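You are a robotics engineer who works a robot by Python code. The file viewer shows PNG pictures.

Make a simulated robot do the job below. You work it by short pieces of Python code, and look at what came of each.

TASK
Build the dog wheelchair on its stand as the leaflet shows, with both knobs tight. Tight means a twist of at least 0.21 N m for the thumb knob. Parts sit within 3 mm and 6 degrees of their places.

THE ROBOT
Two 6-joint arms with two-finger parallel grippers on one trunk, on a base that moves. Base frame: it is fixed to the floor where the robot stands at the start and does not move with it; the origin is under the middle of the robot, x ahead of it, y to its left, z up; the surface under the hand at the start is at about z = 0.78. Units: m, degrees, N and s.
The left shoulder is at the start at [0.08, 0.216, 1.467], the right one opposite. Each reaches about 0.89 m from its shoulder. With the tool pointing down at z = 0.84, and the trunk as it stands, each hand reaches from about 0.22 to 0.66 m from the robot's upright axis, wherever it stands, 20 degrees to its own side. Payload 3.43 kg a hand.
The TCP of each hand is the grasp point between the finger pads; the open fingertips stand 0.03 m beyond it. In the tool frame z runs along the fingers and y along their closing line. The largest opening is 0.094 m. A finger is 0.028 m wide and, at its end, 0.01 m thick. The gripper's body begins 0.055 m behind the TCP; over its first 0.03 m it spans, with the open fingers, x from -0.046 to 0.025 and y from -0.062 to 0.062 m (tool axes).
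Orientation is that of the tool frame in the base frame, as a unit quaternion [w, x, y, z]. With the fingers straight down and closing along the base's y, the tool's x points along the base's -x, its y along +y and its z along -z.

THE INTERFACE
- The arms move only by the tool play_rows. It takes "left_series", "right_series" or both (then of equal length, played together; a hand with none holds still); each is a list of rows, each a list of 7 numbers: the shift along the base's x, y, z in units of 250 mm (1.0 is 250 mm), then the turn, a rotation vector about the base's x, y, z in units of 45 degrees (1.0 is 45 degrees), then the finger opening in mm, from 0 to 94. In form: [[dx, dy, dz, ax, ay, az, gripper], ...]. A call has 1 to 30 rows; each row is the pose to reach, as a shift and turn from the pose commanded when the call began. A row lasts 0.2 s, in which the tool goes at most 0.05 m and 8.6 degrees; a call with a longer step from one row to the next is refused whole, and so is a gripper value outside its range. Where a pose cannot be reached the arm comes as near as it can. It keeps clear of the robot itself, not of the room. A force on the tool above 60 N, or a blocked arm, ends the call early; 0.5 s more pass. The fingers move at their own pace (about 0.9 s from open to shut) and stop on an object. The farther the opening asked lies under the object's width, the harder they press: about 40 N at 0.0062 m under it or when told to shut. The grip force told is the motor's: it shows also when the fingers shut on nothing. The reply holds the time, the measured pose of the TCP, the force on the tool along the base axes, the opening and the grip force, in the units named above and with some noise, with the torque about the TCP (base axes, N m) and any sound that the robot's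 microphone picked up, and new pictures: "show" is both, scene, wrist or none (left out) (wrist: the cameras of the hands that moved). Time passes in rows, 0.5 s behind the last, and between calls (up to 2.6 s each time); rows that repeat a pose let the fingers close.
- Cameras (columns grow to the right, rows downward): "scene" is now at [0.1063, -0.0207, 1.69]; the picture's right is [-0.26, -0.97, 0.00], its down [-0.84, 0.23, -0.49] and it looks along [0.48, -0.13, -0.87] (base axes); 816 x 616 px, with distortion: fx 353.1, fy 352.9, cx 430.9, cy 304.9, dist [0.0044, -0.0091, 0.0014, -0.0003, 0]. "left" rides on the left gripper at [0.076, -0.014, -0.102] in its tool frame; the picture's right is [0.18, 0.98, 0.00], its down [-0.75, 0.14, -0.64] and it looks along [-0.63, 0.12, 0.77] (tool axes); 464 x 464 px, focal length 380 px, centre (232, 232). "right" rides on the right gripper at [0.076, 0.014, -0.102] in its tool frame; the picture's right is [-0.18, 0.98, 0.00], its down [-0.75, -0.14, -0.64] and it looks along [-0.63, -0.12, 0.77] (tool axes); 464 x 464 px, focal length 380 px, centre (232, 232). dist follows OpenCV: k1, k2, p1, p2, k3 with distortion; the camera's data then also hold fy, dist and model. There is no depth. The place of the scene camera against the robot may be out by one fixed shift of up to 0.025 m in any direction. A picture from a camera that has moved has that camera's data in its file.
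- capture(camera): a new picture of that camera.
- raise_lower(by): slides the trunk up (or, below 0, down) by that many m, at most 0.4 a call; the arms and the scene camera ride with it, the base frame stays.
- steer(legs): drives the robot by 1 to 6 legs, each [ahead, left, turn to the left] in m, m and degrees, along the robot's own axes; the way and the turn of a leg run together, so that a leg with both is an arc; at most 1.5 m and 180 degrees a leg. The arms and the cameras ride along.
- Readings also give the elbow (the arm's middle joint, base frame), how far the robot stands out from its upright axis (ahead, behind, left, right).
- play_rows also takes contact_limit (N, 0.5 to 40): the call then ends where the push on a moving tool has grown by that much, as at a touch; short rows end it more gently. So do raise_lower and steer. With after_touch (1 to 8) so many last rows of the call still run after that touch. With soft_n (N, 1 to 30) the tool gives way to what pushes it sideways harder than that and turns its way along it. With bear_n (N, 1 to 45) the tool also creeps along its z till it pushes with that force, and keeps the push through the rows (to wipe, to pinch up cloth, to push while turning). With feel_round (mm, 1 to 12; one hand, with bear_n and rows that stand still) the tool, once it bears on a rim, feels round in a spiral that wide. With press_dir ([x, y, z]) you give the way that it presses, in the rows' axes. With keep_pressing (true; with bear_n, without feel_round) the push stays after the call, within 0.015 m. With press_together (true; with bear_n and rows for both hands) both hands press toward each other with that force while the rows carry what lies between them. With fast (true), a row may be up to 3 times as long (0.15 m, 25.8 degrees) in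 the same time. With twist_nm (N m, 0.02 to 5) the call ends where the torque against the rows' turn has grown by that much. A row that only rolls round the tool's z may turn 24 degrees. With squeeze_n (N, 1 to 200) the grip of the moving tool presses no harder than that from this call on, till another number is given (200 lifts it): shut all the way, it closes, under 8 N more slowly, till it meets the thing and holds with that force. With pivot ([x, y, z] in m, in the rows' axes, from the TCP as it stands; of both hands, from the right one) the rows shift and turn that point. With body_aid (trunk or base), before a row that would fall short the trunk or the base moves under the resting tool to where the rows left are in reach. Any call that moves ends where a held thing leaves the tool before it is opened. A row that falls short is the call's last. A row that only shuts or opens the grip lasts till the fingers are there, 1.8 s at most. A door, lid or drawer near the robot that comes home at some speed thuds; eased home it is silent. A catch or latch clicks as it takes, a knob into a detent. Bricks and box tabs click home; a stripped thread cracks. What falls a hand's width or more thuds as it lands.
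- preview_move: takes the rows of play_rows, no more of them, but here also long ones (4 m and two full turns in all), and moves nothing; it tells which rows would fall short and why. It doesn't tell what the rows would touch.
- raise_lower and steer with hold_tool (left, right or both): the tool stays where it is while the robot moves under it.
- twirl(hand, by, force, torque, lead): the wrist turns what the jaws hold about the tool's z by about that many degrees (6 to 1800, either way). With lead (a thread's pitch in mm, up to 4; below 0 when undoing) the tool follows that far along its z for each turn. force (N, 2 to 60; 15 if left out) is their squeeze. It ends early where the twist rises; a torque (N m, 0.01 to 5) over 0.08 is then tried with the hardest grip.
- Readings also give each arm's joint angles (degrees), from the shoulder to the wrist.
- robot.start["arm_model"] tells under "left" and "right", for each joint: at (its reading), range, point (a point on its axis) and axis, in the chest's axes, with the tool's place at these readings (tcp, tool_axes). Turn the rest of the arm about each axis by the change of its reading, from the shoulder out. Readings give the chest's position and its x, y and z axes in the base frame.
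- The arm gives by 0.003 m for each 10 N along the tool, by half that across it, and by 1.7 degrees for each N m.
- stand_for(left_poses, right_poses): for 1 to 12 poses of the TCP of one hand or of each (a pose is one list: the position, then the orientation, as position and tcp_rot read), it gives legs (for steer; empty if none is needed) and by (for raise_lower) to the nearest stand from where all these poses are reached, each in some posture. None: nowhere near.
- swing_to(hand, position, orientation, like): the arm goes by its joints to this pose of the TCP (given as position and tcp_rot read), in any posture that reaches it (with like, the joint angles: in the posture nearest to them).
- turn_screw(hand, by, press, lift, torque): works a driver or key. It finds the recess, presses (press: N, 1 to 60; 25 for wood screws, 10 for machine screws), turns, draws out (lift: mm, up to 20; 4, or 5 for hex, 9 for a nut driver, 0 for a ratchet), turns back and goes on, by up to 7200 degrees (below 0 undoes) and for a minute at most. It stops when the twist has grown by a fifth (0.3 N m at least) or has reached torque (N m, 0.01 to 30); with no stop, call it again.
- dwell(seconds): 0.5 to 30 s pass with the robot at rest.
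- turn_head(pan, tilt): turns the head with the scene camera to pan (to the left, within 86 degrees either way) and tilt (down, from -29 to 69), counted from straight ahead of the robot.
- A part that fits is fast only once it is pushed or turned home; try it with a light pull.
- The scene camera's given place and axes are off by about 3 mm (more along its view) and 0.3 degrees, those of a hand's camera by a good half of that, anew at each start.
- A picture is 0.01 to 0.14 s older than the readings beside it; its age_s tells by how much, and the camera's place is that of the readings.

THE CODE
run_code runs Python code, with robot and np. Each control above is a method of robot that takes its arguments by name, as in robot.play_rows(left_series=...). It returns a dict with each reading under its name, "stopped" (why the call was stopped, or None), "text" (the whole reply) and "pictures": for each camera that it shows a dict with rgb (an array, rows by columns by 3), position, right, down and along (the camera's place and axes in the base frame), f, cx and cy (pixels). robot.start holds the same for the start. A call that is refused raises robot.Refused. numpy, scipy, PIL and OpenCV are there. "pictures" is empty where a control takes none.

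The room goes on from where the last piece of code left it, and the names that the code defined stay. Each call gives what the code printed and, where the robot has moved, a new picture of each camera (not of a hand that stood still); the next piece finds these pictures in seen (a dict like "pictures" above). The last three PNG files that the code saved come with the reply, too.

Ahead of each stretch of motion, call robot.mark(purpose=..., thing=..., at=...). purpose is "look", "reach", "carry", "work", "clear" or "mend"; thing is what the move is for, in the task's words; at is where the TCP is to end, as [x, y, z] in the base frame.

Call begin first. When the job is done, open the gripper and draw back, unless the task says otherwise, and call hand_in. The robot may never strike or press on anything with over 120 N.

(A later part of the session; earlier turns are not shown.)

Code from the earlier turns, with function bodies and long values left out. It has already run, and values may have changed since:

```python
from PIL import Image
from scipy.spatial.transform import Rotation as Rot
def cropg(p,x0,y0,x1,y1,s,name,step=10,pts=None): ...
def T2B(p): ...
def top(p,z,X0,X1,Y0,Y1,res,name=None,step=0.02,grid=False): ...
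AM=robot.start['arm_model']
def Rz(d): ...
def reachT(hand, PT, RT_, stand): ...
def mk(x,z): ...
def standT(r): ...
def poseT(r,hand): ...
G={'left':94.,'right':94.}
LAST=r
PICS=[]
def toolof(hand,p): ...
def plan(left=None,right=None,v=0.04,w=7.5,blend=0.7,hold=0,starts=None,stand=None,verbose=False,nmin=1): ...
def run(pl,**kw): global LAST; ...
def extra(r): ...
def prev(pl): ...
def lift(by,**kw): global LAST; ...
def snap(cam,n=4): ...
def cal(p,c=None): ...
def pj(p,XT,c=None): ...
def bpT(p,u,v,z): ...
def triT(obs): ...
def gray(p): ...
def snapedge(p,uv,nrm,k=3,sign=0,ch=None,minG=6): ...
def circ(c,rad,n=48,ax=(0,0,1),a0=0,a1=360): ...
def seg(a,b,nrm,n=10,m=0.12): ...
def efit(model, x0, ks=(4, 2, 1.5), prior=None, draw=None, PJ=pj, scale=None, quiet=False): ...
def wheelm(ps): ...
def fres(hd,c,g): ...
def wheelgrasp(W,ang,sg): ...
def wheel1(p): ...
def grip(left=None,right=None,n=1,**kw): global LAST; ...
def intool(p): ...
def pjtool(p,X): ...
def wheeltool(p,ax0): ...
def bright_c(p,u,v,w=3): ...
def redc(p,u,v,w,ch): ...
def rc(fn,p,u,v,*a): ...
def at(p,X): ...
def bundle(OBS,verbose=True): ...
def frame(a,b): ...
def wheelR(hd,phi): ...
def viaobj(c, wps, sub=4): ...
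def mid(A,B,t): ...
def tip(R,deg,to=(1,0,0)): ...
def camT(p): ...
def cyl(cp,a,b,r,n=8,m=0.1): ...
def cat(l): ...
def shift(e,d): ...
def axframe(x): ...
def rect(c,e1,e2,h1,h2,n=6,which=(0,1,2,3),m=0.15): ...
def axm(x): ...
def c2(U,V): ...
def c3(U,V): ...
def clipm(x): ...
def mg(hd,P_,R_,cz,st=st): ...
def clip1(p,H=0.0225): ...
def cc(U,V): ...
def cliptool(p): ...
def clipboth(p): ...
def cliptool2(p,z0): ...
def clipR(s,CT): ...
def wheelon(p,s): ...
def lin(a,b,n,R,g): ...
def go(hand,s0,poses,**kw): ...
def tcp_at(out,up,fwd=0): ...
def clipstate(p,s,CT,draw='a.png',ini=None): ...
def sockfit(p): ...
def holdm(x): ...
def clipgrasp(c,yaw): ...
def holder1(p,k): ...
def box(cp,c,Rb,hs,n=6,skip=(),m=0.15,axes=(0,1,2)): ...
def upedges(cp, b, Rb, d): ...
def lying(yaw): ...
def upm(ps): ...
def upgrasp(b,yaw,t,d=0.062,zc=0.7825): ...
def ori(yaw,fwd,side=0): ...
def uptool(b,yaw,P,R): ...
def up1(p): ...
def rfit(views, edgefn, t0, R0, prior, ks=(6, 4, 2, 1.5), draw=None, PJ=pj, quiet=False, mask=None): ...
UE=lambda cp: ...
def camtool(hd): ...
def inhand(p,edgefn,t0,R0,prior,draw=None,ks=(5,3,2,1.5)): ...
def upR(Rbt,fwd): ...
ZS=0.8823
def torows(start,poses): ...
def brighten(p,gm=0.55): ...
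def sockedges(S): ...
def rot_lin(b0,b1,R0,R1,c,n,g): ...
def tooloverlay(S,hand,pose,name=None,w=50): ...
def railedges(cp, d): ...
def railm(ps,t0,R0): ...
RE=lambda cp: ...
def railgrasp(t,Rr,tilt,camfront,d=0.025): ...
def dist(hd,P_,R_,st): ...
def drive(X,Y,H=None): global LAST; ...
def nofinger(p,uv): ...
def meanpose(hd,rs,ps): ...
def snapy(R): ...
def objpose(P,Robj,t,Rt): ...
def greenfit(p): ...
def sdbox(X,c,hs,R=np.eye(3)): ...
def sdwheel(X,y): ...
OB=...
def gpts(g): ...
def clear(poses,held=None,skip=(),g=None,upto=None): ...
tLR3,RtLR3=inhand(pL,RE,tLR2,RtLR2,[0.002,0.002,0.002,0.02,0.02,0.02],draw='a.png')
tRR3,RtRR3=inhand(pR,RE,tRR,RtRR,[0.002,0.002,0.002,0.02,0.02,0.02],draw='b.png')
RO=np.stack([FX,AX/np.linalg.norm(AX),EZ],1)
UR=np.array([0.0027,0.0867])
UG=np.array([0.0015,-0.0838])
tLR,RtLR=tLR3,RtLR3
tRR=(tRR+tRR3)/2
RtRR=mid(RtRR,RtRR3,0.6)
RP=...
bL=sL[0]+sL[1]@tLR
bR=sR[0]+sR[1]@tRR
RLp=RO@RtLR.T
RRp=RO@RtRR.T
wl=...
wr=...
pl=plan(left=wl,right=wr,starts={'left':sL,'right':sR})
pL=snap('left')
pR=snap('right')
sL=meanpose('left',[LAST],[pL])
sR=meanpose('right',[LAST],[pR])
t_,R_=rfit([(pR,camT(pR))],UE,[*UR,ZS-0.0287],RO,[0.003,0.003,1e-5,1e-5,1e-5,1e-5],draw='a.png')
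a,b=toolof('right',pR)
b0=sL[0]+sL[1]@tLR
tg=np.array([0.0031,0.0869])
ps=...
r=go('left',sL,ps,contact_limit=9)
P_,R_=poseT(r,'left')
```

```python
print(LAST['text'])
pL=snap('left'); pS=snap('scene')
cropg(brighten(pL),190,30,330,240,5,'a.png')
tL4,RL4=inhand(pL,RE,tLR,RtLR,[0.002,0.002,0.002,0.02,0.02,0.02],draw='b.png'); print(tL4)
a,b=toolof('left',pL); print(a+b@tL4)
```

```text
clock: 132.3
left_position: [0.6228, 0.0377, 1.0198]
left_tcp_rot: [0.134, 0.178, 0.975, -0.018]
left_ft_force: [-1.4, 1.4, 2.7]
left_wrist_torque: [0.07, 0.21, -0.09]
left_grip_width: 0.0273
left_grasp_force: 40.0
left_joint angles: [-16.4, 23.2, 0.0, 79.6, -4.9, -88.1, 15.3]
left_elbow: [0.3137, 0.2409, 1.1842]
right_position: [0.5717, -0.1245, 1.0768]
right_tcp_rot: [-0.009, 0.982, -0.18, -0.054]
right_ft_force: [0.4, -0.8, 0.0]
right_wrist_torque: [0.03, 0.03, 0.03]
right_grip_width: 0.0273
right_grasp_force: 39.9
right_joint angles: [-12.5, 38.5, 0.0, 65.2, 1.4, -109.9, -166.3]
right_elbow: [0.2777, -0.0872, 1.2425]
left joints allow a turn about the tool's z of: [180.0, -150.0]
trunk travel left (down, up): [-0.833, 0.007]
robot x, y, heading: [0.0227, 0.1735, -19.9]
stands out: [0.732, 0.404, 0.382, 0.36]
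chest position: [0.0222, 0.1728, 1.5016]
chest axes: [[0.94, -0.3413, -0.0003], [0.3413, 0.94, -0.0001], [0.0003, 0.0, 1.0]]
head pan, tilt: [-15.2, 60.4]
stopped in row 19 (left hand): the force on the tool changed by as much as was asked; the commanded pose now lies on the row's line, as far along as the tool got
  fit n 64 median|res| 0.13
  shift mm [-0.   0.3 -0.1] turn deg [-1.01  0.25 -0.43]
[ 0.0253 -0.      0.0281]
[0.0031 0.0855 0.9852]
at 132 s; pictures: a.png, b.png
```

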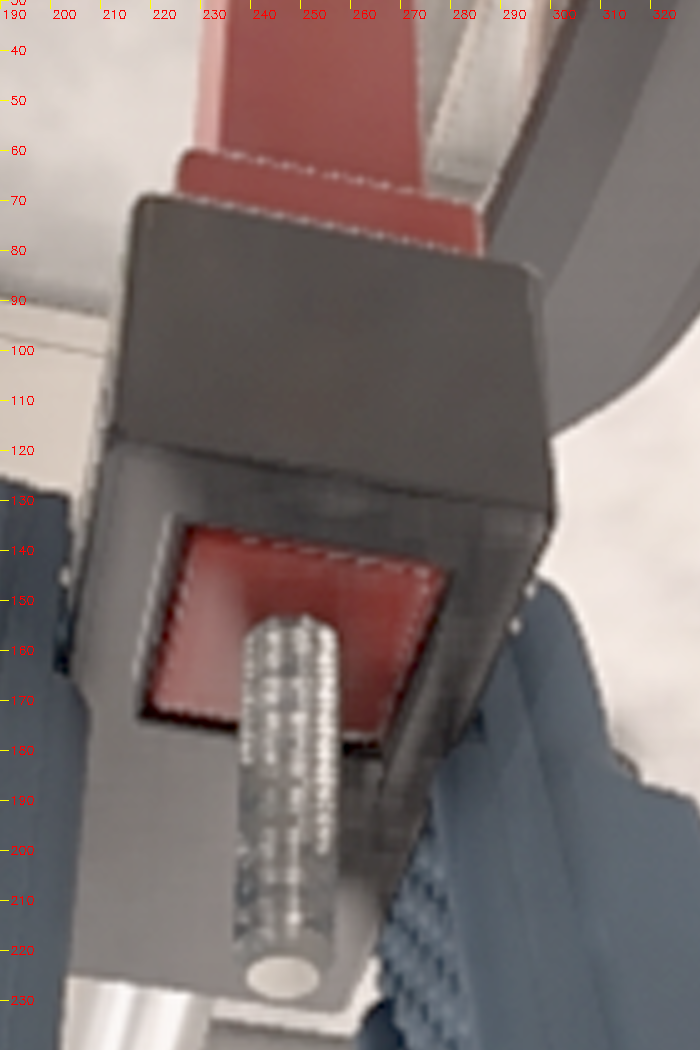

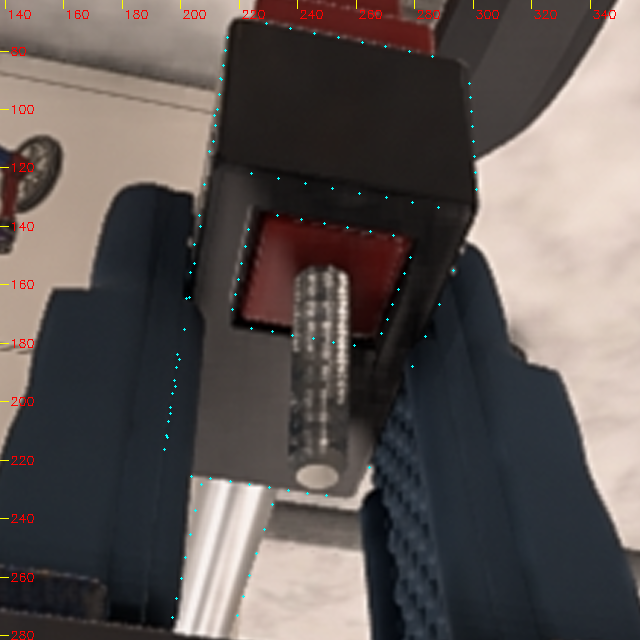

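```python
s=meanpose('left',[LAST],[pL])
ps=lin(s[0],s[0]+[-0.0003,0,-0.007],6,s[1],0)
robot.mark(purpose='work',thing='left side rail',at=list(map(float,T2B(s[0]))))
r=go('left',s,ps,contact_limit=15)
P_,R_=poseT(r,'left'); print('hole',P_+R_@tLR)
pL2=snap('left'); cropg(brighten(pL2),190,30,330,240,5,'a.png')
a,b=toolof('left',pL2); print(a+b@tLR)
```

```text
t 133.9 stopped None stand [-0.5889  0.0036  0.7     1.5021]
  left [0.0206 0.0864 1.0195] z [ 0.264  0.011 -0.965] x [-0.965  0.005 -0.264] F [-2.7  2.5 15. ] M [-0.09  0.56 -0.09] w 0.0273 39.7 q [-16.3, 23.5, 0.0, 78.8, -4.7, -87.8, 15.2]
left joints allow a turn about the tool's z of: [180.0, -150.0]
hole [0.0035 0.0865 0.9856]
[0.0027 0.0851 0.9848]
at 134 s; pictures: scene, a.png
```

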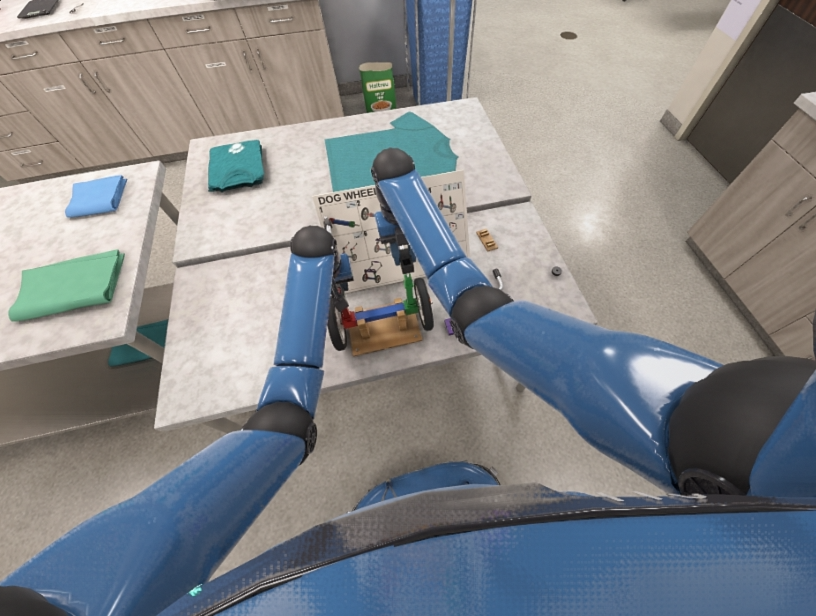

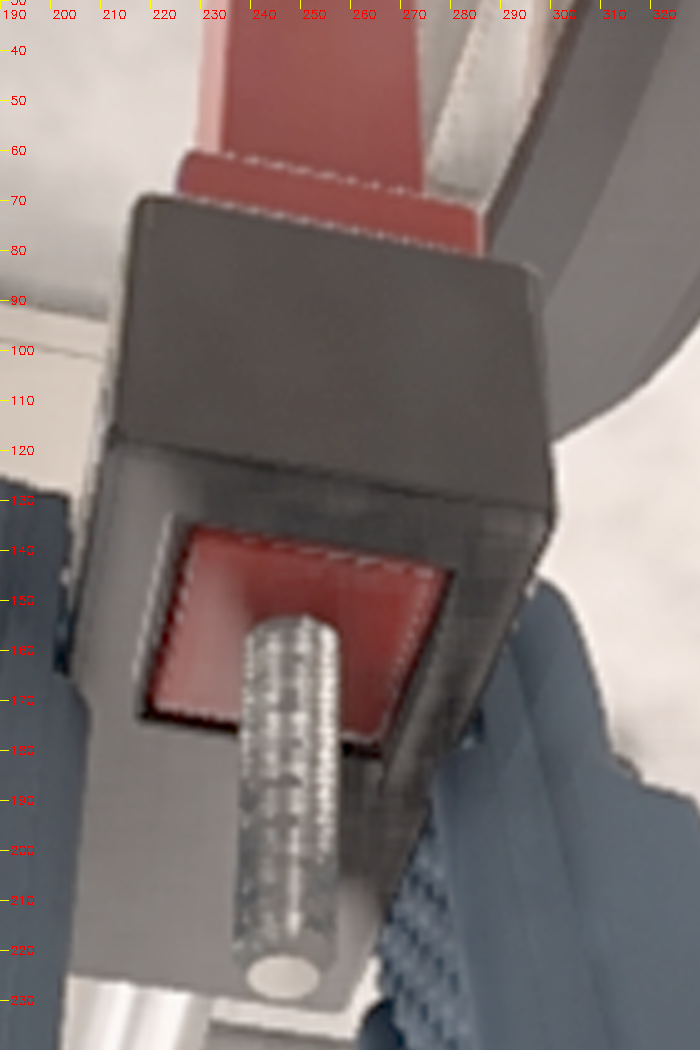

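```python
s=meanpose('left',[LAST],[pL2])
sc=(s[0]+[-0.0006,-0.0003,-0.005],s[1])   # commanded pose lies about 5 mm deeper
KL=np.array([0.2519,0.2115]); KR=np.array([0.052,-0.568])
Rk=ori(0,0)
for X,cz in ((-0.42,1.33),(-0.40,1.33),(-0.38,1.35),(-0.40,1.30),(-0.40,1.36)):
    st_=(X,0.0035,0.6)
    print(X,cz,[ (mg('left',np.r_[KL,z],Rk,cz,st_),dist('left',np.r_[KL,z],Rk,(*st_,cz))) for z in (0.813,0.88)],[(mg('right',np.r_[KR,z],ori(y,0),cz,st_),dist('right',np.r_[KR,z],Rk,(*st_,cz))) for z in (0.813,0.88) for y in (0,)])
stN=standT(LAST)
for P_ in ([0.06,0.2115,1.06],[0.06,0.2115,1.09],[0.06,0.2115,1.03]):
    print(P_,mg('left',np.array(P_),Rk,1.502,stN))
print([ (z,mg('left',np.r_[UR,z],Rk,1.502,stN),mg('right',np.r_[UG,z],Rk,1.502,stN)) for z in (1.05,1.06,1.07,1.08)])
```

```text
-0.42 1.33 [(np.float64(32.5), 0.672), (np.float64(19.5), 0.643)] [(np.float64(20.9), 0.614), (np.float64(9.3), 0.583)]
-0.4 1.33 [(np.float64(28.6), 0.654), (np.float64(15.7), 0.625)] [(np.float64(19.1), 0.601), (np.float64(7.7), 0.57)]
-0.38 1.35 [(np.float64(28.9), 0.646), (np.float64(16.0), 0.615)] [(np.float64(21.2), 0.6), (np.float64(9.5), 0.566)]
-0.4 1.3 [(np.float64(22.4), 0.64), (np.float64(10.7), 0.614)] [(np.float64(13.8), 0.586), (np.float64(2.9), 0.557)]
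-0.4 1.36 [(np.float64(34.8), 0.669), (np.float64(21.1), 0.637)] [(np.float64(24.7), 0.618), (np.float64(12.6), 0.583)]
[0.06, 0.2115, 1.06] 13.9
[0.06, 0.2115, 1.09] 9.1
[0.06, 0.2115, 1.03] 19.1
[(1.05, np.float64(10.0), np.float64(9.1)), (1.06, np.float64(8.3), np.float64(7.4)), (1.07, np.float64(6.8), np.float64(5.8)), (1.08, np.float64(5.2), np.float64(4.3))]
at 134 s; pictures: none, as the robot has not moved
```

```python
P_=s[0]+[0,0,0.0]
G['left']=40
pl=plan(left=[(P_+[0,0,0.035],s[1],40,0.02),(P_+[0.005,0.015,0.058],mid(s[1],Rk,0.15),44,0.025),(np.array([0.05,0.17,1.068]),mid(s[1],Rk,0.7),50),(np.array([0.073,0.2115,1.055]),Rk,50)],starts={'left':(P_,s[1])}); prev(pl); clear(pl['left'][1])
G['left']=0
robot.mark(purpose='clear',thing='left side rail',at=list(map(float,T2B(pl['left'][1][-1][0]))))
r=go('left',sc,[(P_,s[1],0),(P_,s[1],40)]+pl['left'][1])
pS=snap('scene'); pL=snap('left'); pR=snap('right')
cropg(pS,300,190,440,340,6,'a.png')
```

```text
check left rows 8 min margin 14.4 max step 9.5 elbow z 1.19 unreach [] end q [ -2.  41.   0.  57.   0. -98.   1.]
every row is in reach
 clearance {('hand', 'red'): (0.008, 0), ('hand', 'redstud'): (0.0148, 2)}
t 136.8 stopped None stand [-0.5889  0.0035  0.6     1.5022]
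  left [0.0744 0.2127 1.0547] z [ 0.004  0.009 -1.   ] x [-1.    -0.004 -0.004] F [0.3 0.1 0.4] M [ 0.01 -0.01 -0.03] w 0.0506 0.1 q [-1.3, 40.7, 0.0, 57.6, -0.4, -98.0, 0.8]
left joints allow a turn about the tool's z of: [170.0, -170.0]
at 137 s; pictures: scene, left, a.png
```

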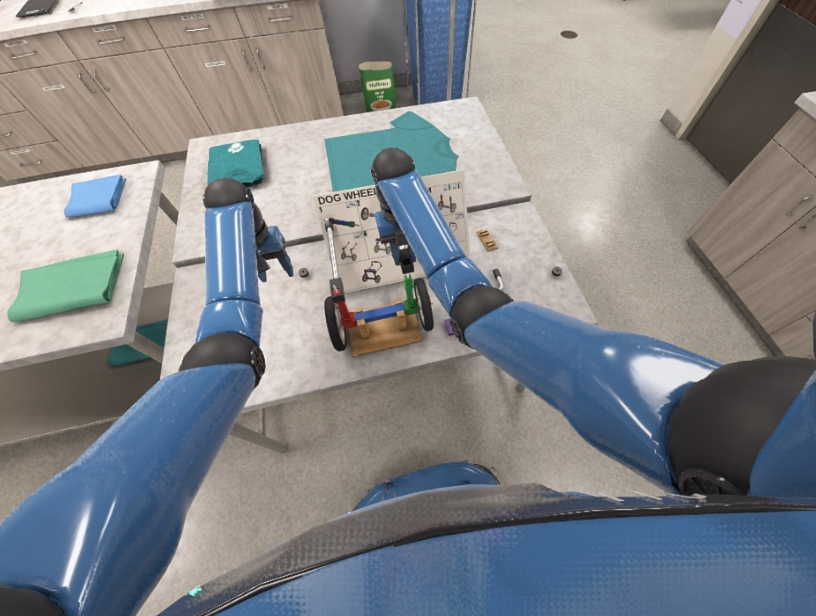

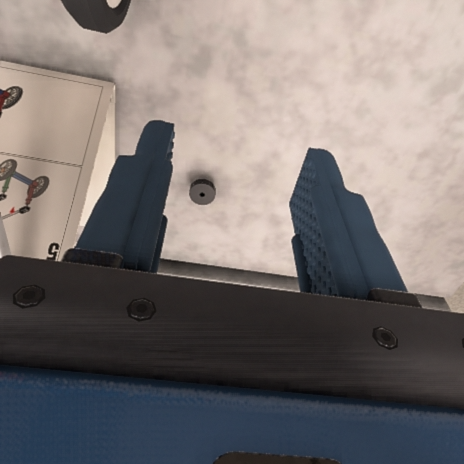

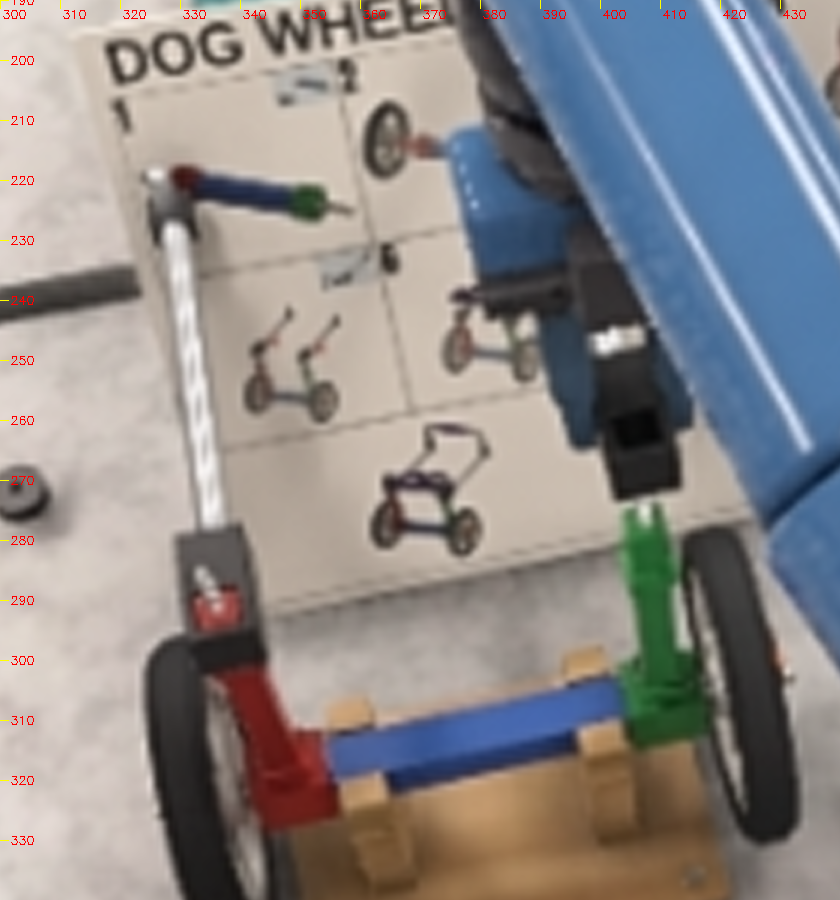

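```python
sR=meanpose('right',[LAST],[pR]); bR=sR[0]+sR[1]@tRR; print(bR, poseT(LAST,'right')[0], toolof('right',pR)[0])
blk=lambda cp: cat(box(cp,[0.0133,0,0.0126],np.eye(3),[0.0266,0.0137,0.0126],n=8)+[rect([0,0,0.0252],np.eye(3)[0],np.eye(3)[1],0.0087,0.0087,n=6)])
def blkb(cp):
    e=blk(cp); k=e[0][:,0]<0.011; return tuple(a[k] for a in e)
t_,R_=rfit([(pS,camT(pS))],blkb,bR,RO,[0.003,0.003,1e-5,1e-5,1e-5,1e-5],ks=(2,1.5,1.5),draw='a.png'); print(t_)
t_,R_=rfit([(pS,camT(pS))],RE,[*UR,0.985],RO,[0.001,0.001,1e-4,1e-5,0.05,0.05],ks=(3,2,1.5),draw='b.png'); print(t_)
```

```text
[ 0.0004 -0.0838  1.0458] [ 0.0286 -0.0833  1.0776] [ 0.0283 -0.0842  1.0772]
  fit n 58 median|res| 0.09
  shift mm [ 1.6 -0.6  0. ] turn deg [-0.  0. -0.]
[ 0.0019 -0.0845  1.0458]
  fit n 139 median|res| 0.42
  shift mm [-0.1 -0.1 -0. ] turn deg [ 0.   -1.15 -0.44]
[0.0026 0.0866 0.985 ]
at 137 s; pictures: a.png, b.png
```

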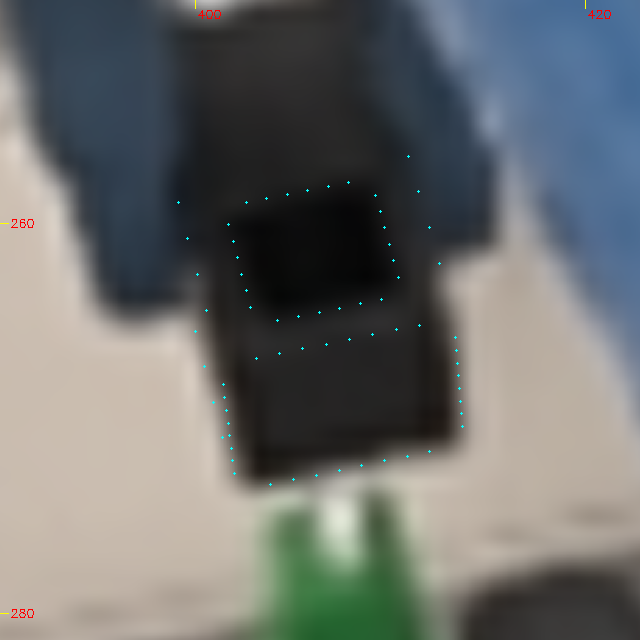

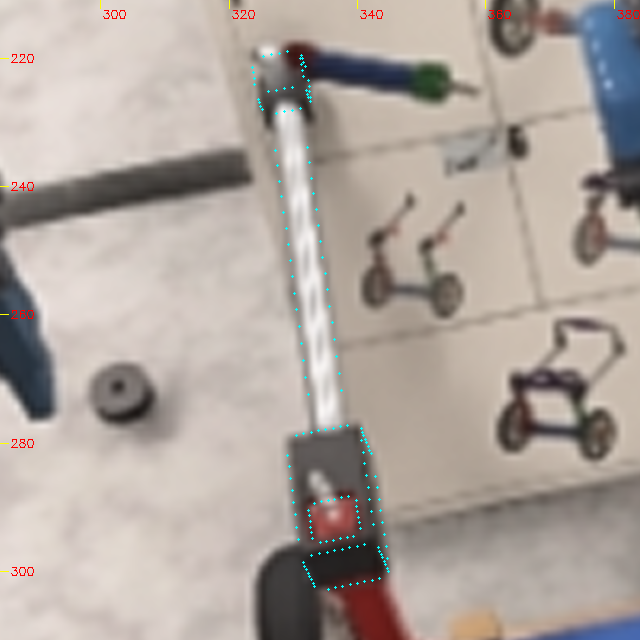

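```python
b0=np.array([0.0014,-0.0843,1.0458]); s0=(b0-sR[1]@tRR,sR[1]); tg=np.array([0.0016,-0.0837])
ps=rot_lin(b0,np.r_[tg,1.035],sR[1],RRp,tRR,2,0)+rot_lin(np.r_[tg,1.035],np.r_[tg,1.015],RRp,RRp,tRR,4,0)+rot_lin(np.r_[tg,1.015],np.r_[tg,0.980],RRp,RRp,tRR,13,0)
robot.mark(purpose='work',thing='right side rail',at=list(map(float,T2B(ps[-1][0]))))
r=go('right',s0,ps,contact_limit=11)
P_,R_=poseT(r,'right'); print('hole',P_+R_@tRR)
pR=snap('right'); cropg(brighten(pR),170,110,330,300,5,'a.png')
```

```text
t 141.5 stopped stopped in row 19 (right hand): the force on the tool changed by as much as was asked; the commanded pose now lies on the row's line, as far along as the tool got stand [-0.5888  0.0035  0.6     1.5022]
  right [ 0.0288 -0.0827  1.0177] z [-0.109 -0.001 -0.994] x [ 0.994 -0.005 -0.109] F [0.7 0.6 1.2] M [0.02 0.05 0.  ] w 0.0273 39.9 q [-12.5, 38.2, 0.0, 55.1, 1.4, -99.4, -166.5]
right joints allow a turn about the tool's z of: [330.0, 0.0] | stopped in row 19 (right hand): the force on the tool changed by as much as was asked; the commanded pose now lies on the row's line, as far along as the tool got
hole [ 0.0007 -0.0827  0.986 ]
at 142 s; pictures: scene, right, a.png
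```

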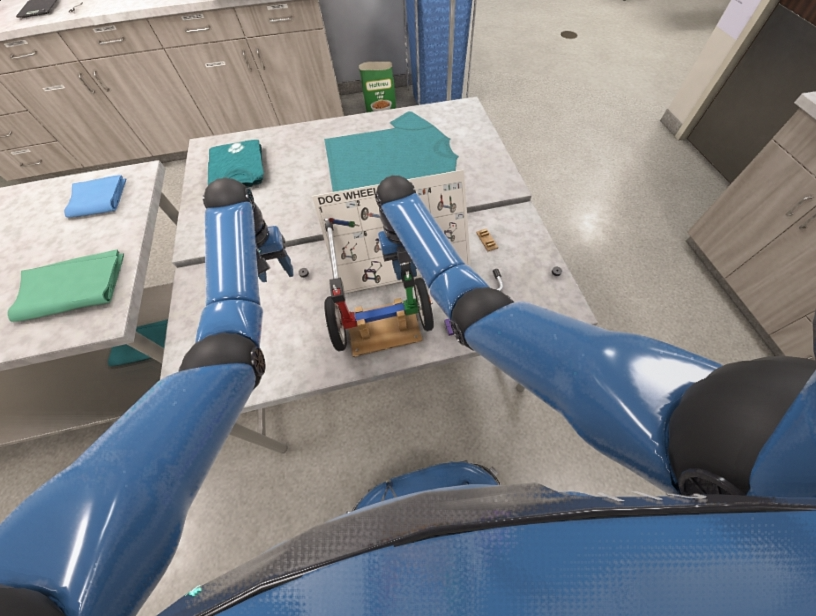

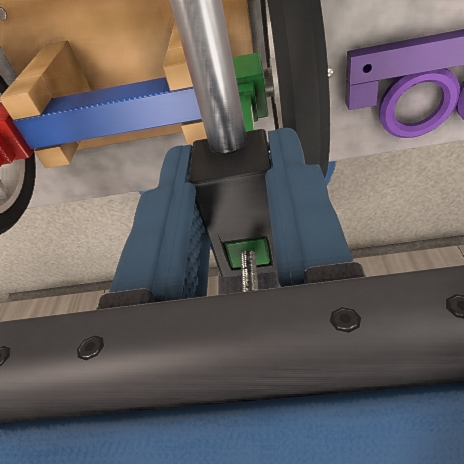

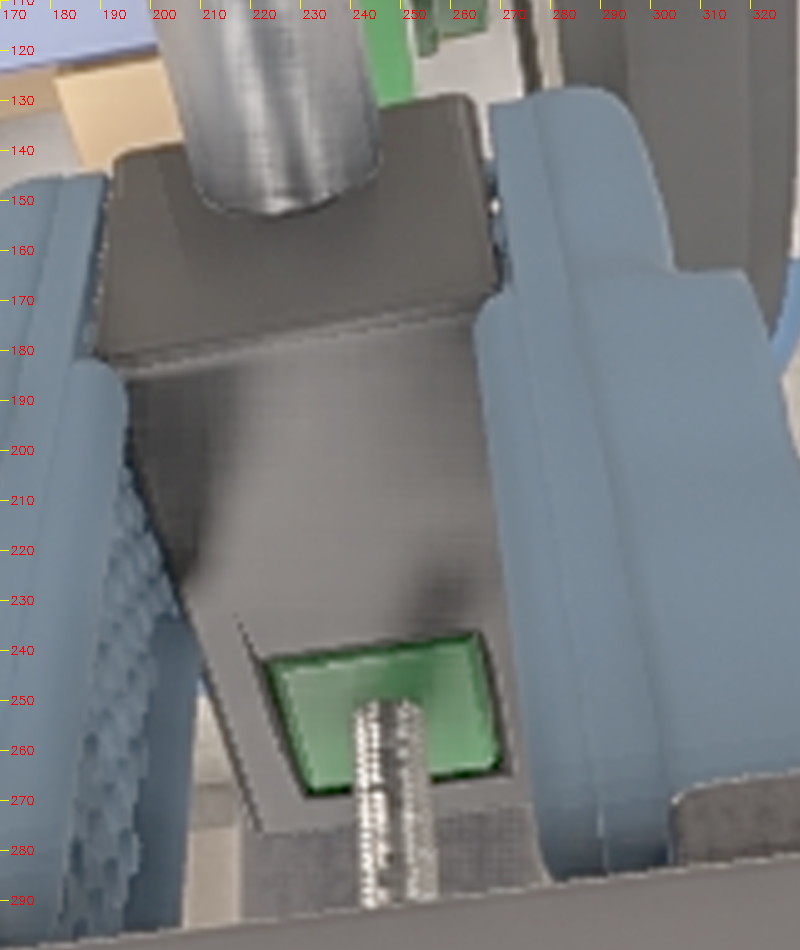

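```python
print([(i,p['cam'],p.get('t')) for i,p in enumerate(PICS)])
names=[k for k,v in globals().items() if isinstance(v,dict) and 'rgb' in v]; print(names)
# which pictures see the saddle
c=np.array([[-0.06,-0.275,0.796]])
for k in names:
    p=globals()[k]
    try:
        uv=pj(p,c)[0]; d=np.linalg.norm(camT(p)-c[0])
        if 0<uv[0]<p['rgb'].shape[1] and 0<uv[1]<p['rgb'].shape[0] and p['cam']!='scene': print(k,p['cam'],uv.round(0),round(d,3))
    except Exception as e: pass
for i,p in enumerate(PICS):
    uv=pj(p,c)[0]; d=np.linalg.norm(camT(p)-c[0])
    if 0<uv[0]<p['rgb'].shape[1] and 0<uv[1]<p['rgb'].shape[0] and p['cam']!='scene': print(i,p['cam'],uv.round(0),round(d,3),camT(p).round(2))
```

```text
[(0, 'scene', None), (1, 'scene', None), (2, 'left', None), (3, 'left', None), (4, 'right', None), (5, 'right', None), (6, 'left', 4.7), (7, 'right', 4.7), (8, 'scene', 4.7), (9, 'left', 4.7), (10, 'right', 4.7), (11, 'left', 6.5), (12, 'right', 6.5), (13, 'scene', 6.5), (14, 'left', 7.9), (15, 'right', 7.9), (16, 'scene', 7.9), (17, 'left', 7.9), (18, 'left', 11.9), (19, 'right', 11.9), (20, 'scene', 11.9), (21, 'left', 14.2), (22, 'right', 14.2), (23, 'left', 14.9), (24, 'right', 14.9), (25, 'left', 19.2), (26, 'right', 19.2), (27, 'scene', 19.2), (28, 'left', 22.9), (29, 'right', 22.9), (30, 'right', 28.1), (31, 'left', 28.1), (32, 'scene', 28.1), (33, 'right', 30.0), (34, 'right', 30.8), (35, 'right', 32.1), (36, 'right', 35.5), (37, 'right', 37.0), (38, 'right', 38.2), (39, 'scene', 38.2), (40, 'right', 41.0), (41, 'right', 42.0), (42, 'right', 45.5), (43, 'scene', 45.5), (44, 'right', 47.5), (45, 'right', 48.2), (46, 'right', 53.7), (47, 'scene', 53.7), (48, 'right', 57.2), (49, 'right', 60.5), (50, 'left', 60.5), (51, 'right', 61.4), (52, 'right', 67.0),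 (53, 'scene', 67.0), (54, 'right', 69.2), (55, 'right', 69.9), (56, 'right', 76.0), (57, 'scene', 76.0), (58, 'right', 80.6), (59, 'right', 81.3), (60, 'scene', 87.1), (61, 'right', 87.1), (62, 'left', 87.1), (63, 'scene', 91.9), (64, 'right', 91.9), (65, 'left', 91.9), (66, 'right', 95.7), (67, 'left', 95.7), (68, 'right', 96.8), (69, 'left', 96.8), (70, 'scene', 102.1), (71, 'right', 102.1), (72, 'left', 102.1), (73, 'scene', 107.4), (74, 'left', 107.4), (75, 'scene', 111.5), (76, 'left', 111.5), (77, 'scene', 118.7), (78, 'left', 118.7), (79, 'left', 121.9), (80, 'left', 123.7), (81, 'right', 123.7), (82, 'scene', 123.7), (83, 'left', 127.7), (84, 'right', 127.7), (85, 'scene', 127.7), (86, 'left', 132.3), (87, 'scene', 132.3), (88, 'left', 133.9), (89, 'scene', 136.8), (90, 'left', 136.8), (91, 'right', 136.8), (92, 'right', 141.5)]
['S0', 'L0', 'S1', 'L1', 'p', 'tc', 'pL', 'pR', 'L2', 'R2', 'S2', 'L3', 'R3', 'S3', 'L4', 'R4', 'S4', 'L5', 'R5', 'S5', 'L6', 'R6', 'L7', 'R7', 'L8', 'R8', 'S8', 'L9', 'R9', 'R10', 'L10', 'S10', 'R11', 'R12', 'R13', 't13', 'R14', 'R15', 'R16', 'S16', 'R17', 'R18', 'R19', 'S19', 'R20', 'R21', 'R22', 'S22', 'R23', 'R24', 'L24', 'R25', 'R26', 'S26', 'R27', 'R28', 'R29', 'S29', 'B29', 'R30', 'R31', 'S32', 'R32', 'L32', 'S33', 'R33', 'L33', 'R34', 'L34', 'R35', 'L35', 'S36', 'R36', 'L36', 'pS', 'S119', 'pL2']
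L9 left [363.   1.] 0.552
R22 right [242. 291.] 0.592
R23 right [237. 296.] 0.578
R24 right [239. 305.] 0.574
R25 right [239. 307.] 0.574
R36 right [434. 104.] 0.385
4 right [412. 109.] 0.361 [-0.16 -0.44  1.1 ]
5 right [416.   7.] 0.337 [-0.13 -0.39  1.1 ]
28 left [363.   1.] 0.552 [0.02 0.24 0.98]
46 right [242. 291.] 0.592 [0.02 0.28 0.99]
48 right [237. 296.] 0.578 [0.02 0.27 0.98]
49 right [239. 305.] 0.574 [0.02 0.27 0.97]
51 right [239. 307.] 0.574 [0.02 0.27 0.97]
71 right [434. 104.] 0.385 [ 0.08 -0.47  1.1 ]
78 left [226. 407.] 0.825 [-0.04  0.54  0.94]
79 left [223. 436.] 0.804 [-0.05  0.52  0.89]
80 left [227. 380.] 0.82 [-0.05  0.52  0.99]
81 right [399.  60.] 0.463 [ 0.09 -0.47  1.19]
84 right [442.  48.] 0.45 [ 0.12 -0.1   1.17]
91 right [440.  48.] 0.45 [ 0.12 -0.1   1.17]
at 142 s; pictures: none, as the robot has not moved
```

```python
ims=[top(cal(PICS[i]),0.796,-0.135,-0.01,-0.39,-0.16,0.0003) for i in (4,71,81,92)]
Image.fromarray(np.vstack([np.hstack(ims[:2]),np.hstack(ims[2:])])).save('a.png')
cropg(PICS[4],330,20,464,220,6,'b.png')
cropg(PICS[92],335,10,464,150,7,'c.png')
```

```text
at 142 s; pictures: a.png, b.png, c.png
```

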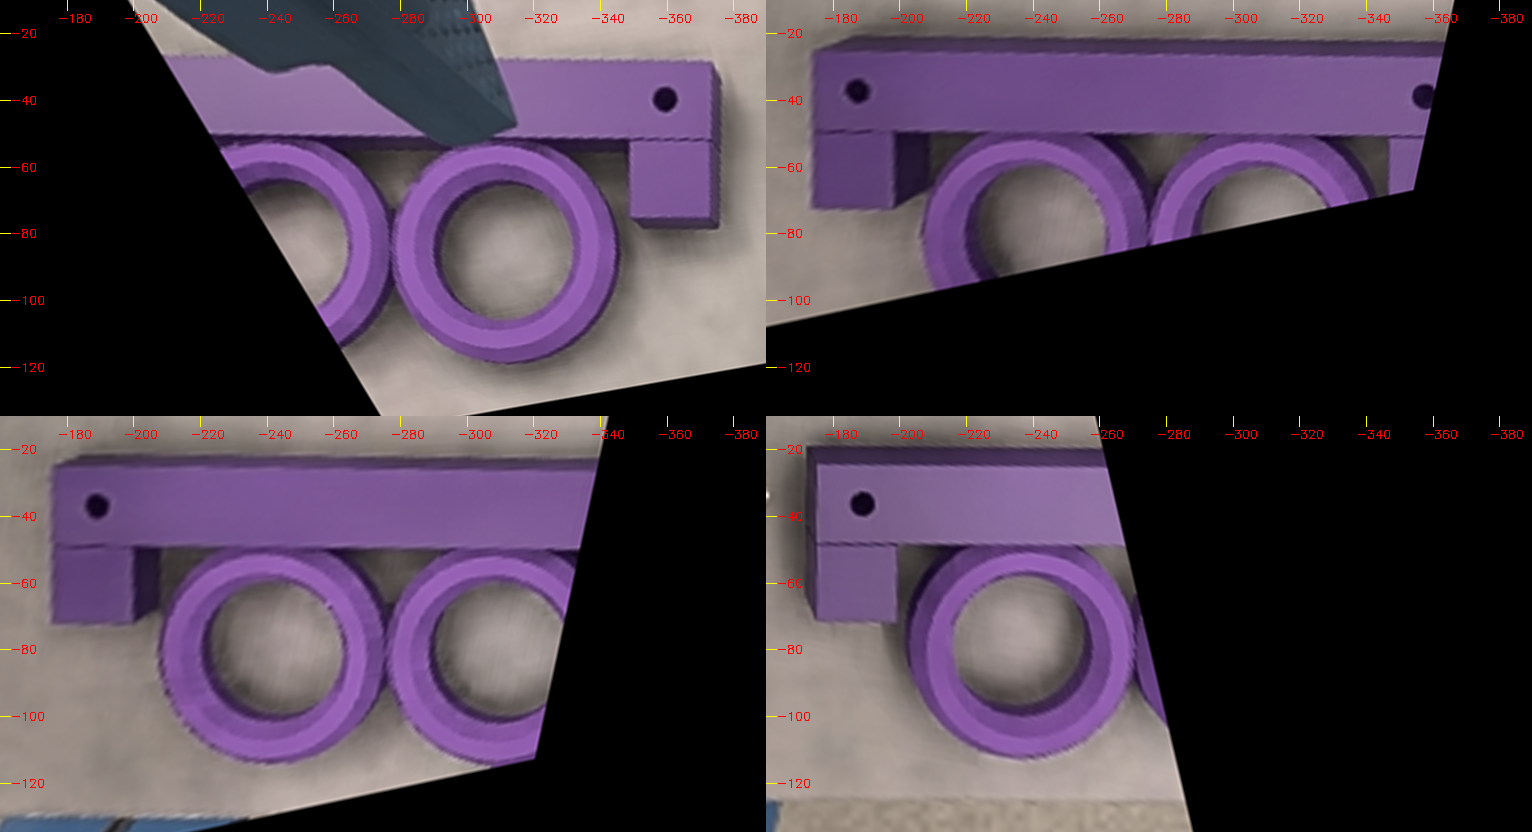

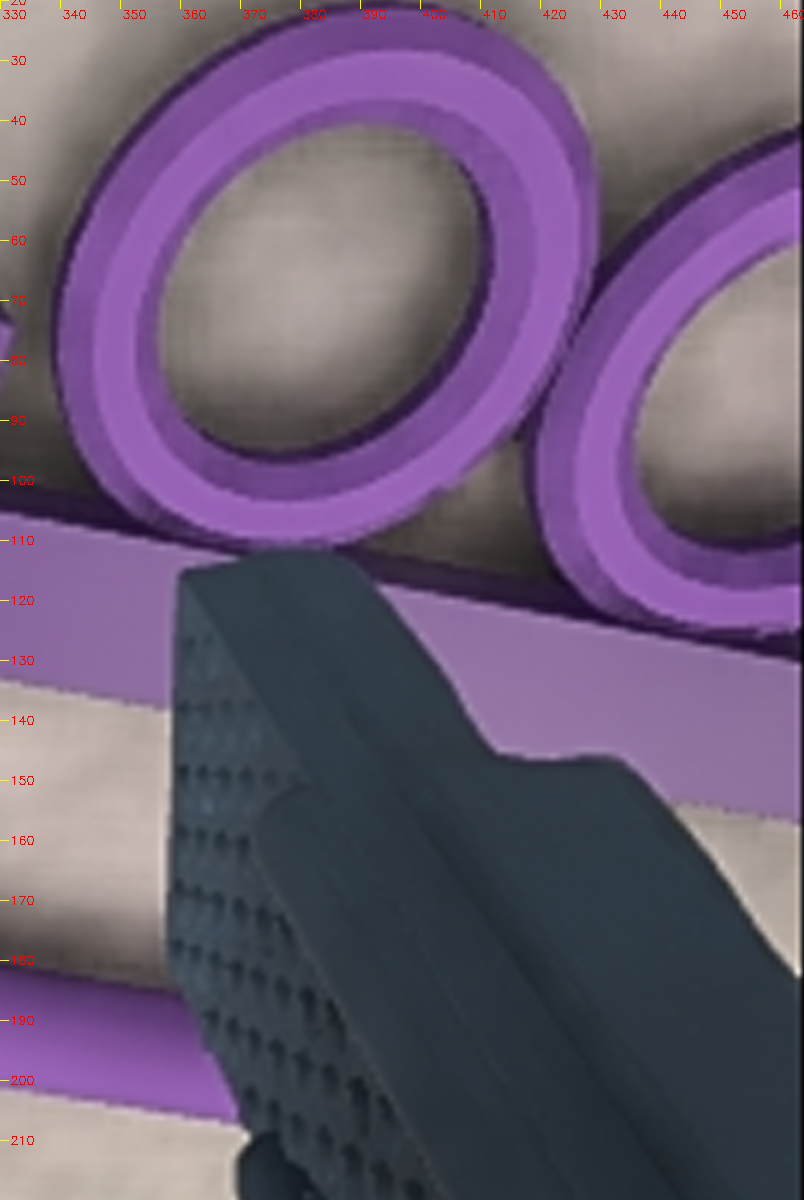

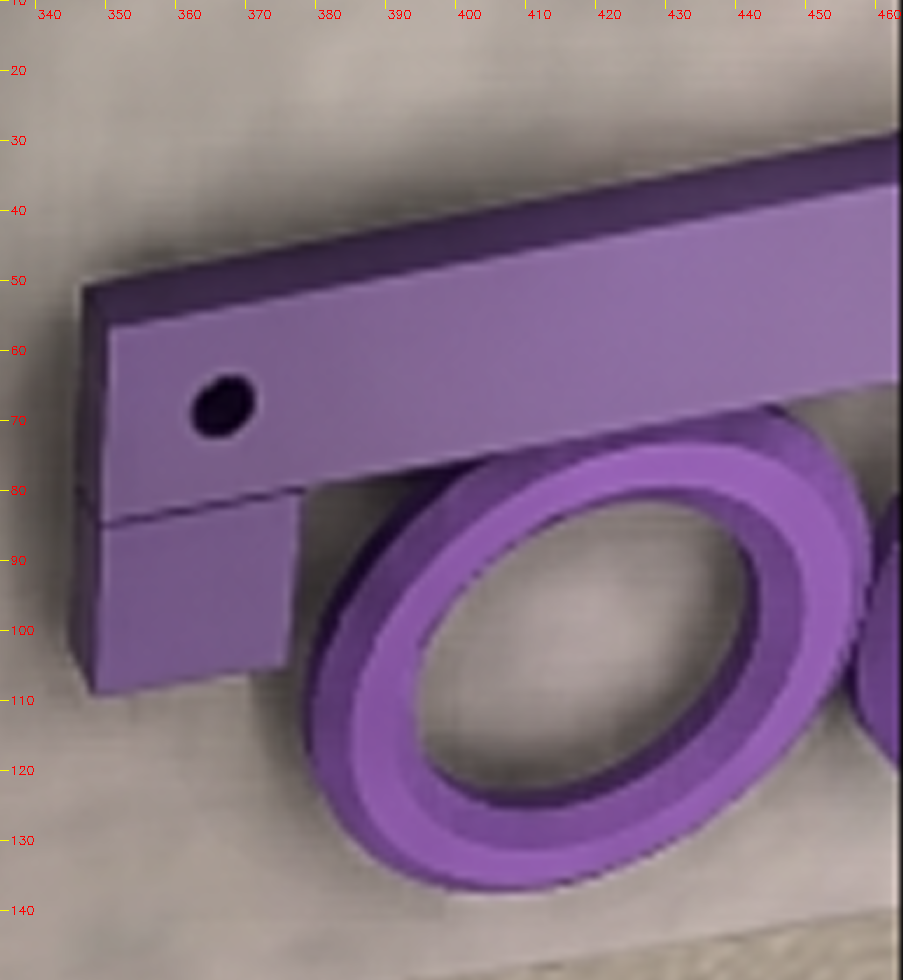

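```python
def sadedges(cp,d,rings=True):
    # frame: origin between the holes on the underside, x toward the rings, y along the bar
    hw,hl,H,yh,rh,xt,yt0,yt1,xr,yr,ri,ro,zr=d; I=np.eye(3); X,Y,Z=I; L=[]
    L.append(seg([-hw,-hl,H],[-hw,hl,H],-X,24,0.02))
    if cp[0]<-hw-0.02: L.append(seg([-hw,-hl,0],[-hw,hl,0],-X,24,0.02))
    for s in (1,-1):
        L.append(circ([0,s*yh,H],rh,12))
        L.append(seg([-hw,s*hl,H],[hw,s*hl,H],s*Y,5))
        L.append(seg([hw,s*yt1,H],[xt,s*yt1,H],s*Y,4)); L.append(seg([hw,s*yt0,H],[xt,s*yt0,H],-s*Y,4)); L.append(seg([xt,s*yt0,H],[xt,s*yt1,H],X,5))
        if s*cp[1]>hl+0.03: L.append(seg([-hw,s*hl,0],[xt,s*hl,0],s*Y,6))
        if cp[0]>xt+0.03: L.append(seg([xt,s*yt0,0],[xt,s*yt1,0],X,5))
        if rings: L+= [circ([xr,s*yr,zr],ri,20),circ([xr,s*yr,zr],ro,20)]
    L.append(seg([hw,-0.016,H],[hw,0.016,H],X,6))
    return cat(L)
SD=np.array([0.012,0.098,0.0135,0.085,0.0036,0.0355,0.074,0.098,0.044,0.0345,0.0245,0.031,0.013])
vs=[PICS[i] for i in (4,71,81,84,92)]+[PICS[77],PICS[82]]
t0=np.array([-0.038,-0.274,0.78]); y0=179.6
def m(x):
    out=[]
    for i,p in enumerate(vs):
        R=Rz(y0+np.degrees(x[2])*10); t=t0+[x[0],x[1],0]+(np.r_[x[16+3*i:19+3*i]] if p['cam']!='scene' else 0)
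        e=sadedges(Rz(y0).T@(camT(p)-t0),SD+x[3:16],rings=p['cam']!='scene')
        k=np.ones(len(e[0]),bool)
        if p['cam']!='scene':
            k=nofinger(p,pj(p,sadedges(Rz(y0).T@(camT(p)-t0),SD)[0]@Rz(y0).T+t0))
        out.append((p,(e[0][k]@R.T+t,e[1][k]@R.T,e[2][k]@R.T),0,None))
    return out
x0=np.zeros(16+15); x0[16+3:16+6]=[0.001,0.0005,0]
x=efit(m,x0,ks=(4,3,2,1.5,1.2),prior=[0.003]*2+[0.002]+[0.002]*13+[0.001]*15,scale=0.001,draw='a.png')
print(t0+[x[0],x[1],0],y0+np.degrees(x[2])*10); print(((SD+x[3:16])*1000).round(1)); print((x[16:].reshape(-1,3)*1000).round(1))
```

```text
fit n 799 median|res| 0.10
[-0.0375 -0.2745  0.78  ] 179.45357100474152
[11.8 99.1 13.6 85.1  3.6 35.8 74.5 98.8 45.2 34.6 25.3 30.7 13.3]
[[-0.2  1.  -0.6]
 [-0.6  2.2  2.2]
 [-0.6  1.5  0.5]
 [-1.3  2.1 -0.1]
 [-0.9 -0.2 -0.1]]
at 142 s; pictures: none, as the robot has not moved
```

```python
SD=SD+x[3:16]; SDt=t0+[x[0],x[1],0]; SDR=Rz(y0+np.degrees(x[2])*10)
SE=lambda cp: sadedges(cp,SD)
# ring: centre x 45.2, major radius 28, tube radius 6 -> inner radius about 22
ri=0.022; xin=SD[8]-np.sqrt(ri**2-0.014**2); print('inner finger face',xin,'width',xin+SD[0], 'mid',(xin-SD[0])/2)
# entering: inner finger's centre at ring centre
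xc=(xin-SD[0])/2
stN=standT(LAST)
def sadgrasp(t,R,xc=xc,z=0.0025+0.03):
    Rg=R@mk([0,1,0],[0,0,-1]); return t+R@[xc,SD[9],z],Rg
pSg,RSg=sadgrasp(SDt,SDR); print(pSg,RSg.round(3))
print(reachT('right',pSg,RSg,stN),dist('right',pSg,RSg,stN))
tS=RSg.T@(SDt-pSg); RtS=RSg.T@SDR; print(tS)
MID=(UR+UG)/2
for z in (1.011,1.04,1.05):
    P_,R_=objpose([*MID,z],RO,tS,RtS); print(P_,reachT('right',P_,R_,stN),dist('right',P_,R_,stN))
print(AM['right']['range'])
```

```text
inner finger face 0.028182338628279718 width 0.04001854949474287 mid 0.008173063880908282
[-0.046  -0.309   0.8125] [[-0.01 -1.    0.  ]
 [-1.    0.01  0.  ]
 [ 0.    0.   -1.  ]]
[(np.float64(27.9), array([  13.,   30.,    0.,   30.,    0.,  -60., -101.])), (np.float64(-16.0), array([  13.,   30.,    0.,   30., -180.,   60.,   79.]))] 0.676
[-0.0346 -0.0082  0.0325]
[0.0105 0.036  1.0435] [(np.float64(17.0), array([-25.,  38.,   0.,  60.,   0., -98., 116.])), (np.float64(-16.0), array([ -25.,   38.,    0.,   60., -180.,   98.,  -64.]))] 0.627
[0.0105 0.036  1.0725] [(np.float64(12.1), array([ -25.,   39.,    0.,   64.,    0., -103.,  116.])), (np.float64(-16.0), array([ -25.,   39.,    0.,   64., -180.,  103.,  -64.]))] 0.616
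[0.0105 0.036  1.0825] [(np.float64(10.5), array([ -25.,   39.,    0.,   66.,    0., -104.,  116.])), (np.float64(-16.0), array([ -25.,   39.,    0.,   66., -180.,  104.,  -64.]))] 0.612
[[-107.0, 107.0], [-66.0, 124.0], [0.0, 0.0], [2.0, 147.0], [-164.0, 164.0], [-115.0, 115.0], [-172.0, 172.0]]
at 142 s; pictures: none, as the robot has not moved
```

```python
ZR=0.9852
def sdrail(X,U): 
    Q=(X-np.r_[U,ZR])@RO
    return np.minimum.reduce([sdbox(Q,[0.0133,0,0.0126],[0.0266,0.0137,0.0126]),sdbox(Q,[0.13,0,0.007],[0.11,0.0065,0.007]),sdbox(Q,[0.23,0,0.007],[0.01,0.01,0.007]),sdbox(Q,[0.23,0,0.025],[0.004,0.004,0.015])])
OB['Lrail']=lambda X:sdrail(X,UR); OB['Rrail']=lambda X:sdrail(X,UG)
OB['yoke']=lambda X:sdbox(X,[0.058,-0.295,0.791],[0.044,0.096,0.011])
s=meanpose('right',[LAST],[pR]); P_=s[0]
G['right']=40
pl=plan(right=[(P_+[0,0,0.033],s[1],40,0.02),(P_+[-0.005,-0.02,0.055],mid(s[1],RSg,0.08),44,0.025),(np.array([-0.01,-0.20,1.045]),mid(s[1],RSg,0.45),60),(np.array([-0.04,-0.295,0.95]),mid(s[1],RSg,0.9),60),(pSg+[0,0,0.085],RSg,60),(pSg+[0,0,0.045],RSg,60,0.025)],starts={'right':s}); prev(pl); clear(pl['right'][1]); clear(pl['right'][1][3:])
G['right']=0
for a in pl['right'][1]: print(a[0])
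```

```text
check right rows 18 min margin 4.3 max step 6.8 elbow z 1.17 unreach [] end q [  13.   23.    0.   52.    0.  -75. -101.]
every row is in reach
 clearance {('hand', 'green'): (0.0083, 0), ('hand', 'greenstud'): (0.0046, 3), ('hand', 'Rrail'): (0.0052, 1)}
 clearance {('hand', 'green'): (0.0248, 2), ('hand', 'greenstud'): (0.0046, 0), ('hand', 'Rrail'): (0.0228, 1)}
[ 0.0286 -0.0832  1.0238]
[ 0.0282 -0.0849  1.0411]
[ 0.026  -0.0932  1.0579]
[ 0.0212 -0.1093  1.0667]
[ 0.0146 -0.129   1.0648]
[ 0.0075 -0.1497  1.0593]
[ 0.0003 -0.1703  1.0533]
[-0.0066 -0.1905  1.0462]
[-0.0128 -0.209   1.0346]
[-0.0182 -0.2261  1.0189]
[-0.0235 -0.2427  1.0023]
[-0.0288 -0.2594  0.9856]
[-0.034  -0.2759  0.9685]
[-0.039  -0.2911  0.9477]
[-0.0432 -0.3023  0.9187]
[-0.0454 -0.3078  0.8889]
[-0.0459 -0.3089  0.8656]
[-0.046  -0.309   0.8575]
at 142 s; pictures: scene
```

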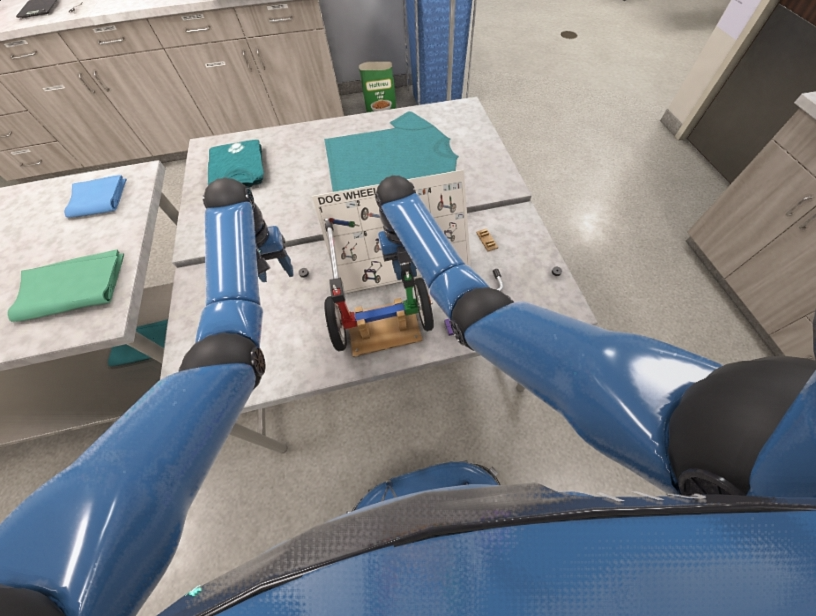

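```python
G['right']=40
pl=plan(right=[(P_+[0.002,0,0.052],s[1],40,0.025),(P_+[0.0,-0.025,0.066],mid(s[1],RSg,0.1),44,0.03),(np.array([-0.01,-0.20,1.05]),mid(s[1],RSg,0.45),60),(np.array([-0.04,-0.295,0.95]),mid(s[1],RSg,0.9),60),(pSg+[0,0,0.085],RSg,60),(pSg+[0,0,0.045],RSg,60,0.025)],starts={'right':s}); prev(pl); clear(pl['right'][1][2:])
G['right']=0
ps=pl['right'][1]
robot.mark(purpose='clear',thing='right side rail',at=list(map(float,T2B(ps[3][0]))))
r=go('right',s,[(P_,s[1],40)]+ps[:4])
robot.mark(purpose='reach',thing='saddle',at=list(map(float,T2B(pSg))))
r=go('right',ps[3],ps[4:])
pR=snap('right'); pS=snap('scene')
t1,R1=rfit([(pR,camT(pR))],SE,SDt,SDR,[0.003,0.003,0.001,1e-4,1e-4,0.02],draw='a.png',mask=nofinger)
print(t1,np.degrees(np.arctan2(R1[1,0],R1[0,0])), toolof('right',pR)[0], ps[-1][0])
cropg(pS,300,190,460,350,6,'b.png')
```

```text
check right rows 18 min margin 3.3 max step 6.8 elbow z 1.17 unreach [] end q [  13.   23.    0.   52.    0.  -75. -101.]
every row is in reach
 clearance {('hand', 'green'): (0.0289, 0), ('hand', 'greenstud'): (0.0149, 2), ('hand', 'Rrail'): (0.0252, 0)}
t 143.7 stopped None stand [-0.5889  0.0035  0.6     1.5022]
  right [ 0.0267 -0.1045  1.0751] z [-0.101  0.005 -0.995] x [ 0.984 -0.145 -0.101] F [-0.4  0.4 -0.2] M [-0.   -0.02 -0.02] w 0.0432 0.0 q [-10.4, 36.9, 0.0, 67.9, 1.4, -110.4, -160.2]
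right joints allow a turn about the tool's z of: [330.0, -10.0]
t 146.8 stopped None stand [-0.5889  0.0035  0.6     1.5022]
  right [-0.0447 -0.3089  0.8559] z [ 0.002 -0.004 -1.   ] x [-0.008 -1.     0.004] F [ 1.1 -0.   0.3] M [-0.01  0.01  0.  ] w 0.0601 0.1 q [12.2, 22.7, 0.0, 51.8, -0.2, -74.4, -101.2]
right joints allow a turn about the tool's z of: [270.0, -70.0]
  fit n 93 median|res| 0.15
  shift mm [0.6 1.8 0.5] turn deg [ 0.   -0.   -0.01]
[-0.0368 -0.2728  0.7805] 179.44186656405702 [-0.0443 -0.3076  0.8565] [-0.046  -0.309   0.8575]
at 147 s; pictures: scene, right, a.png, b.png
```

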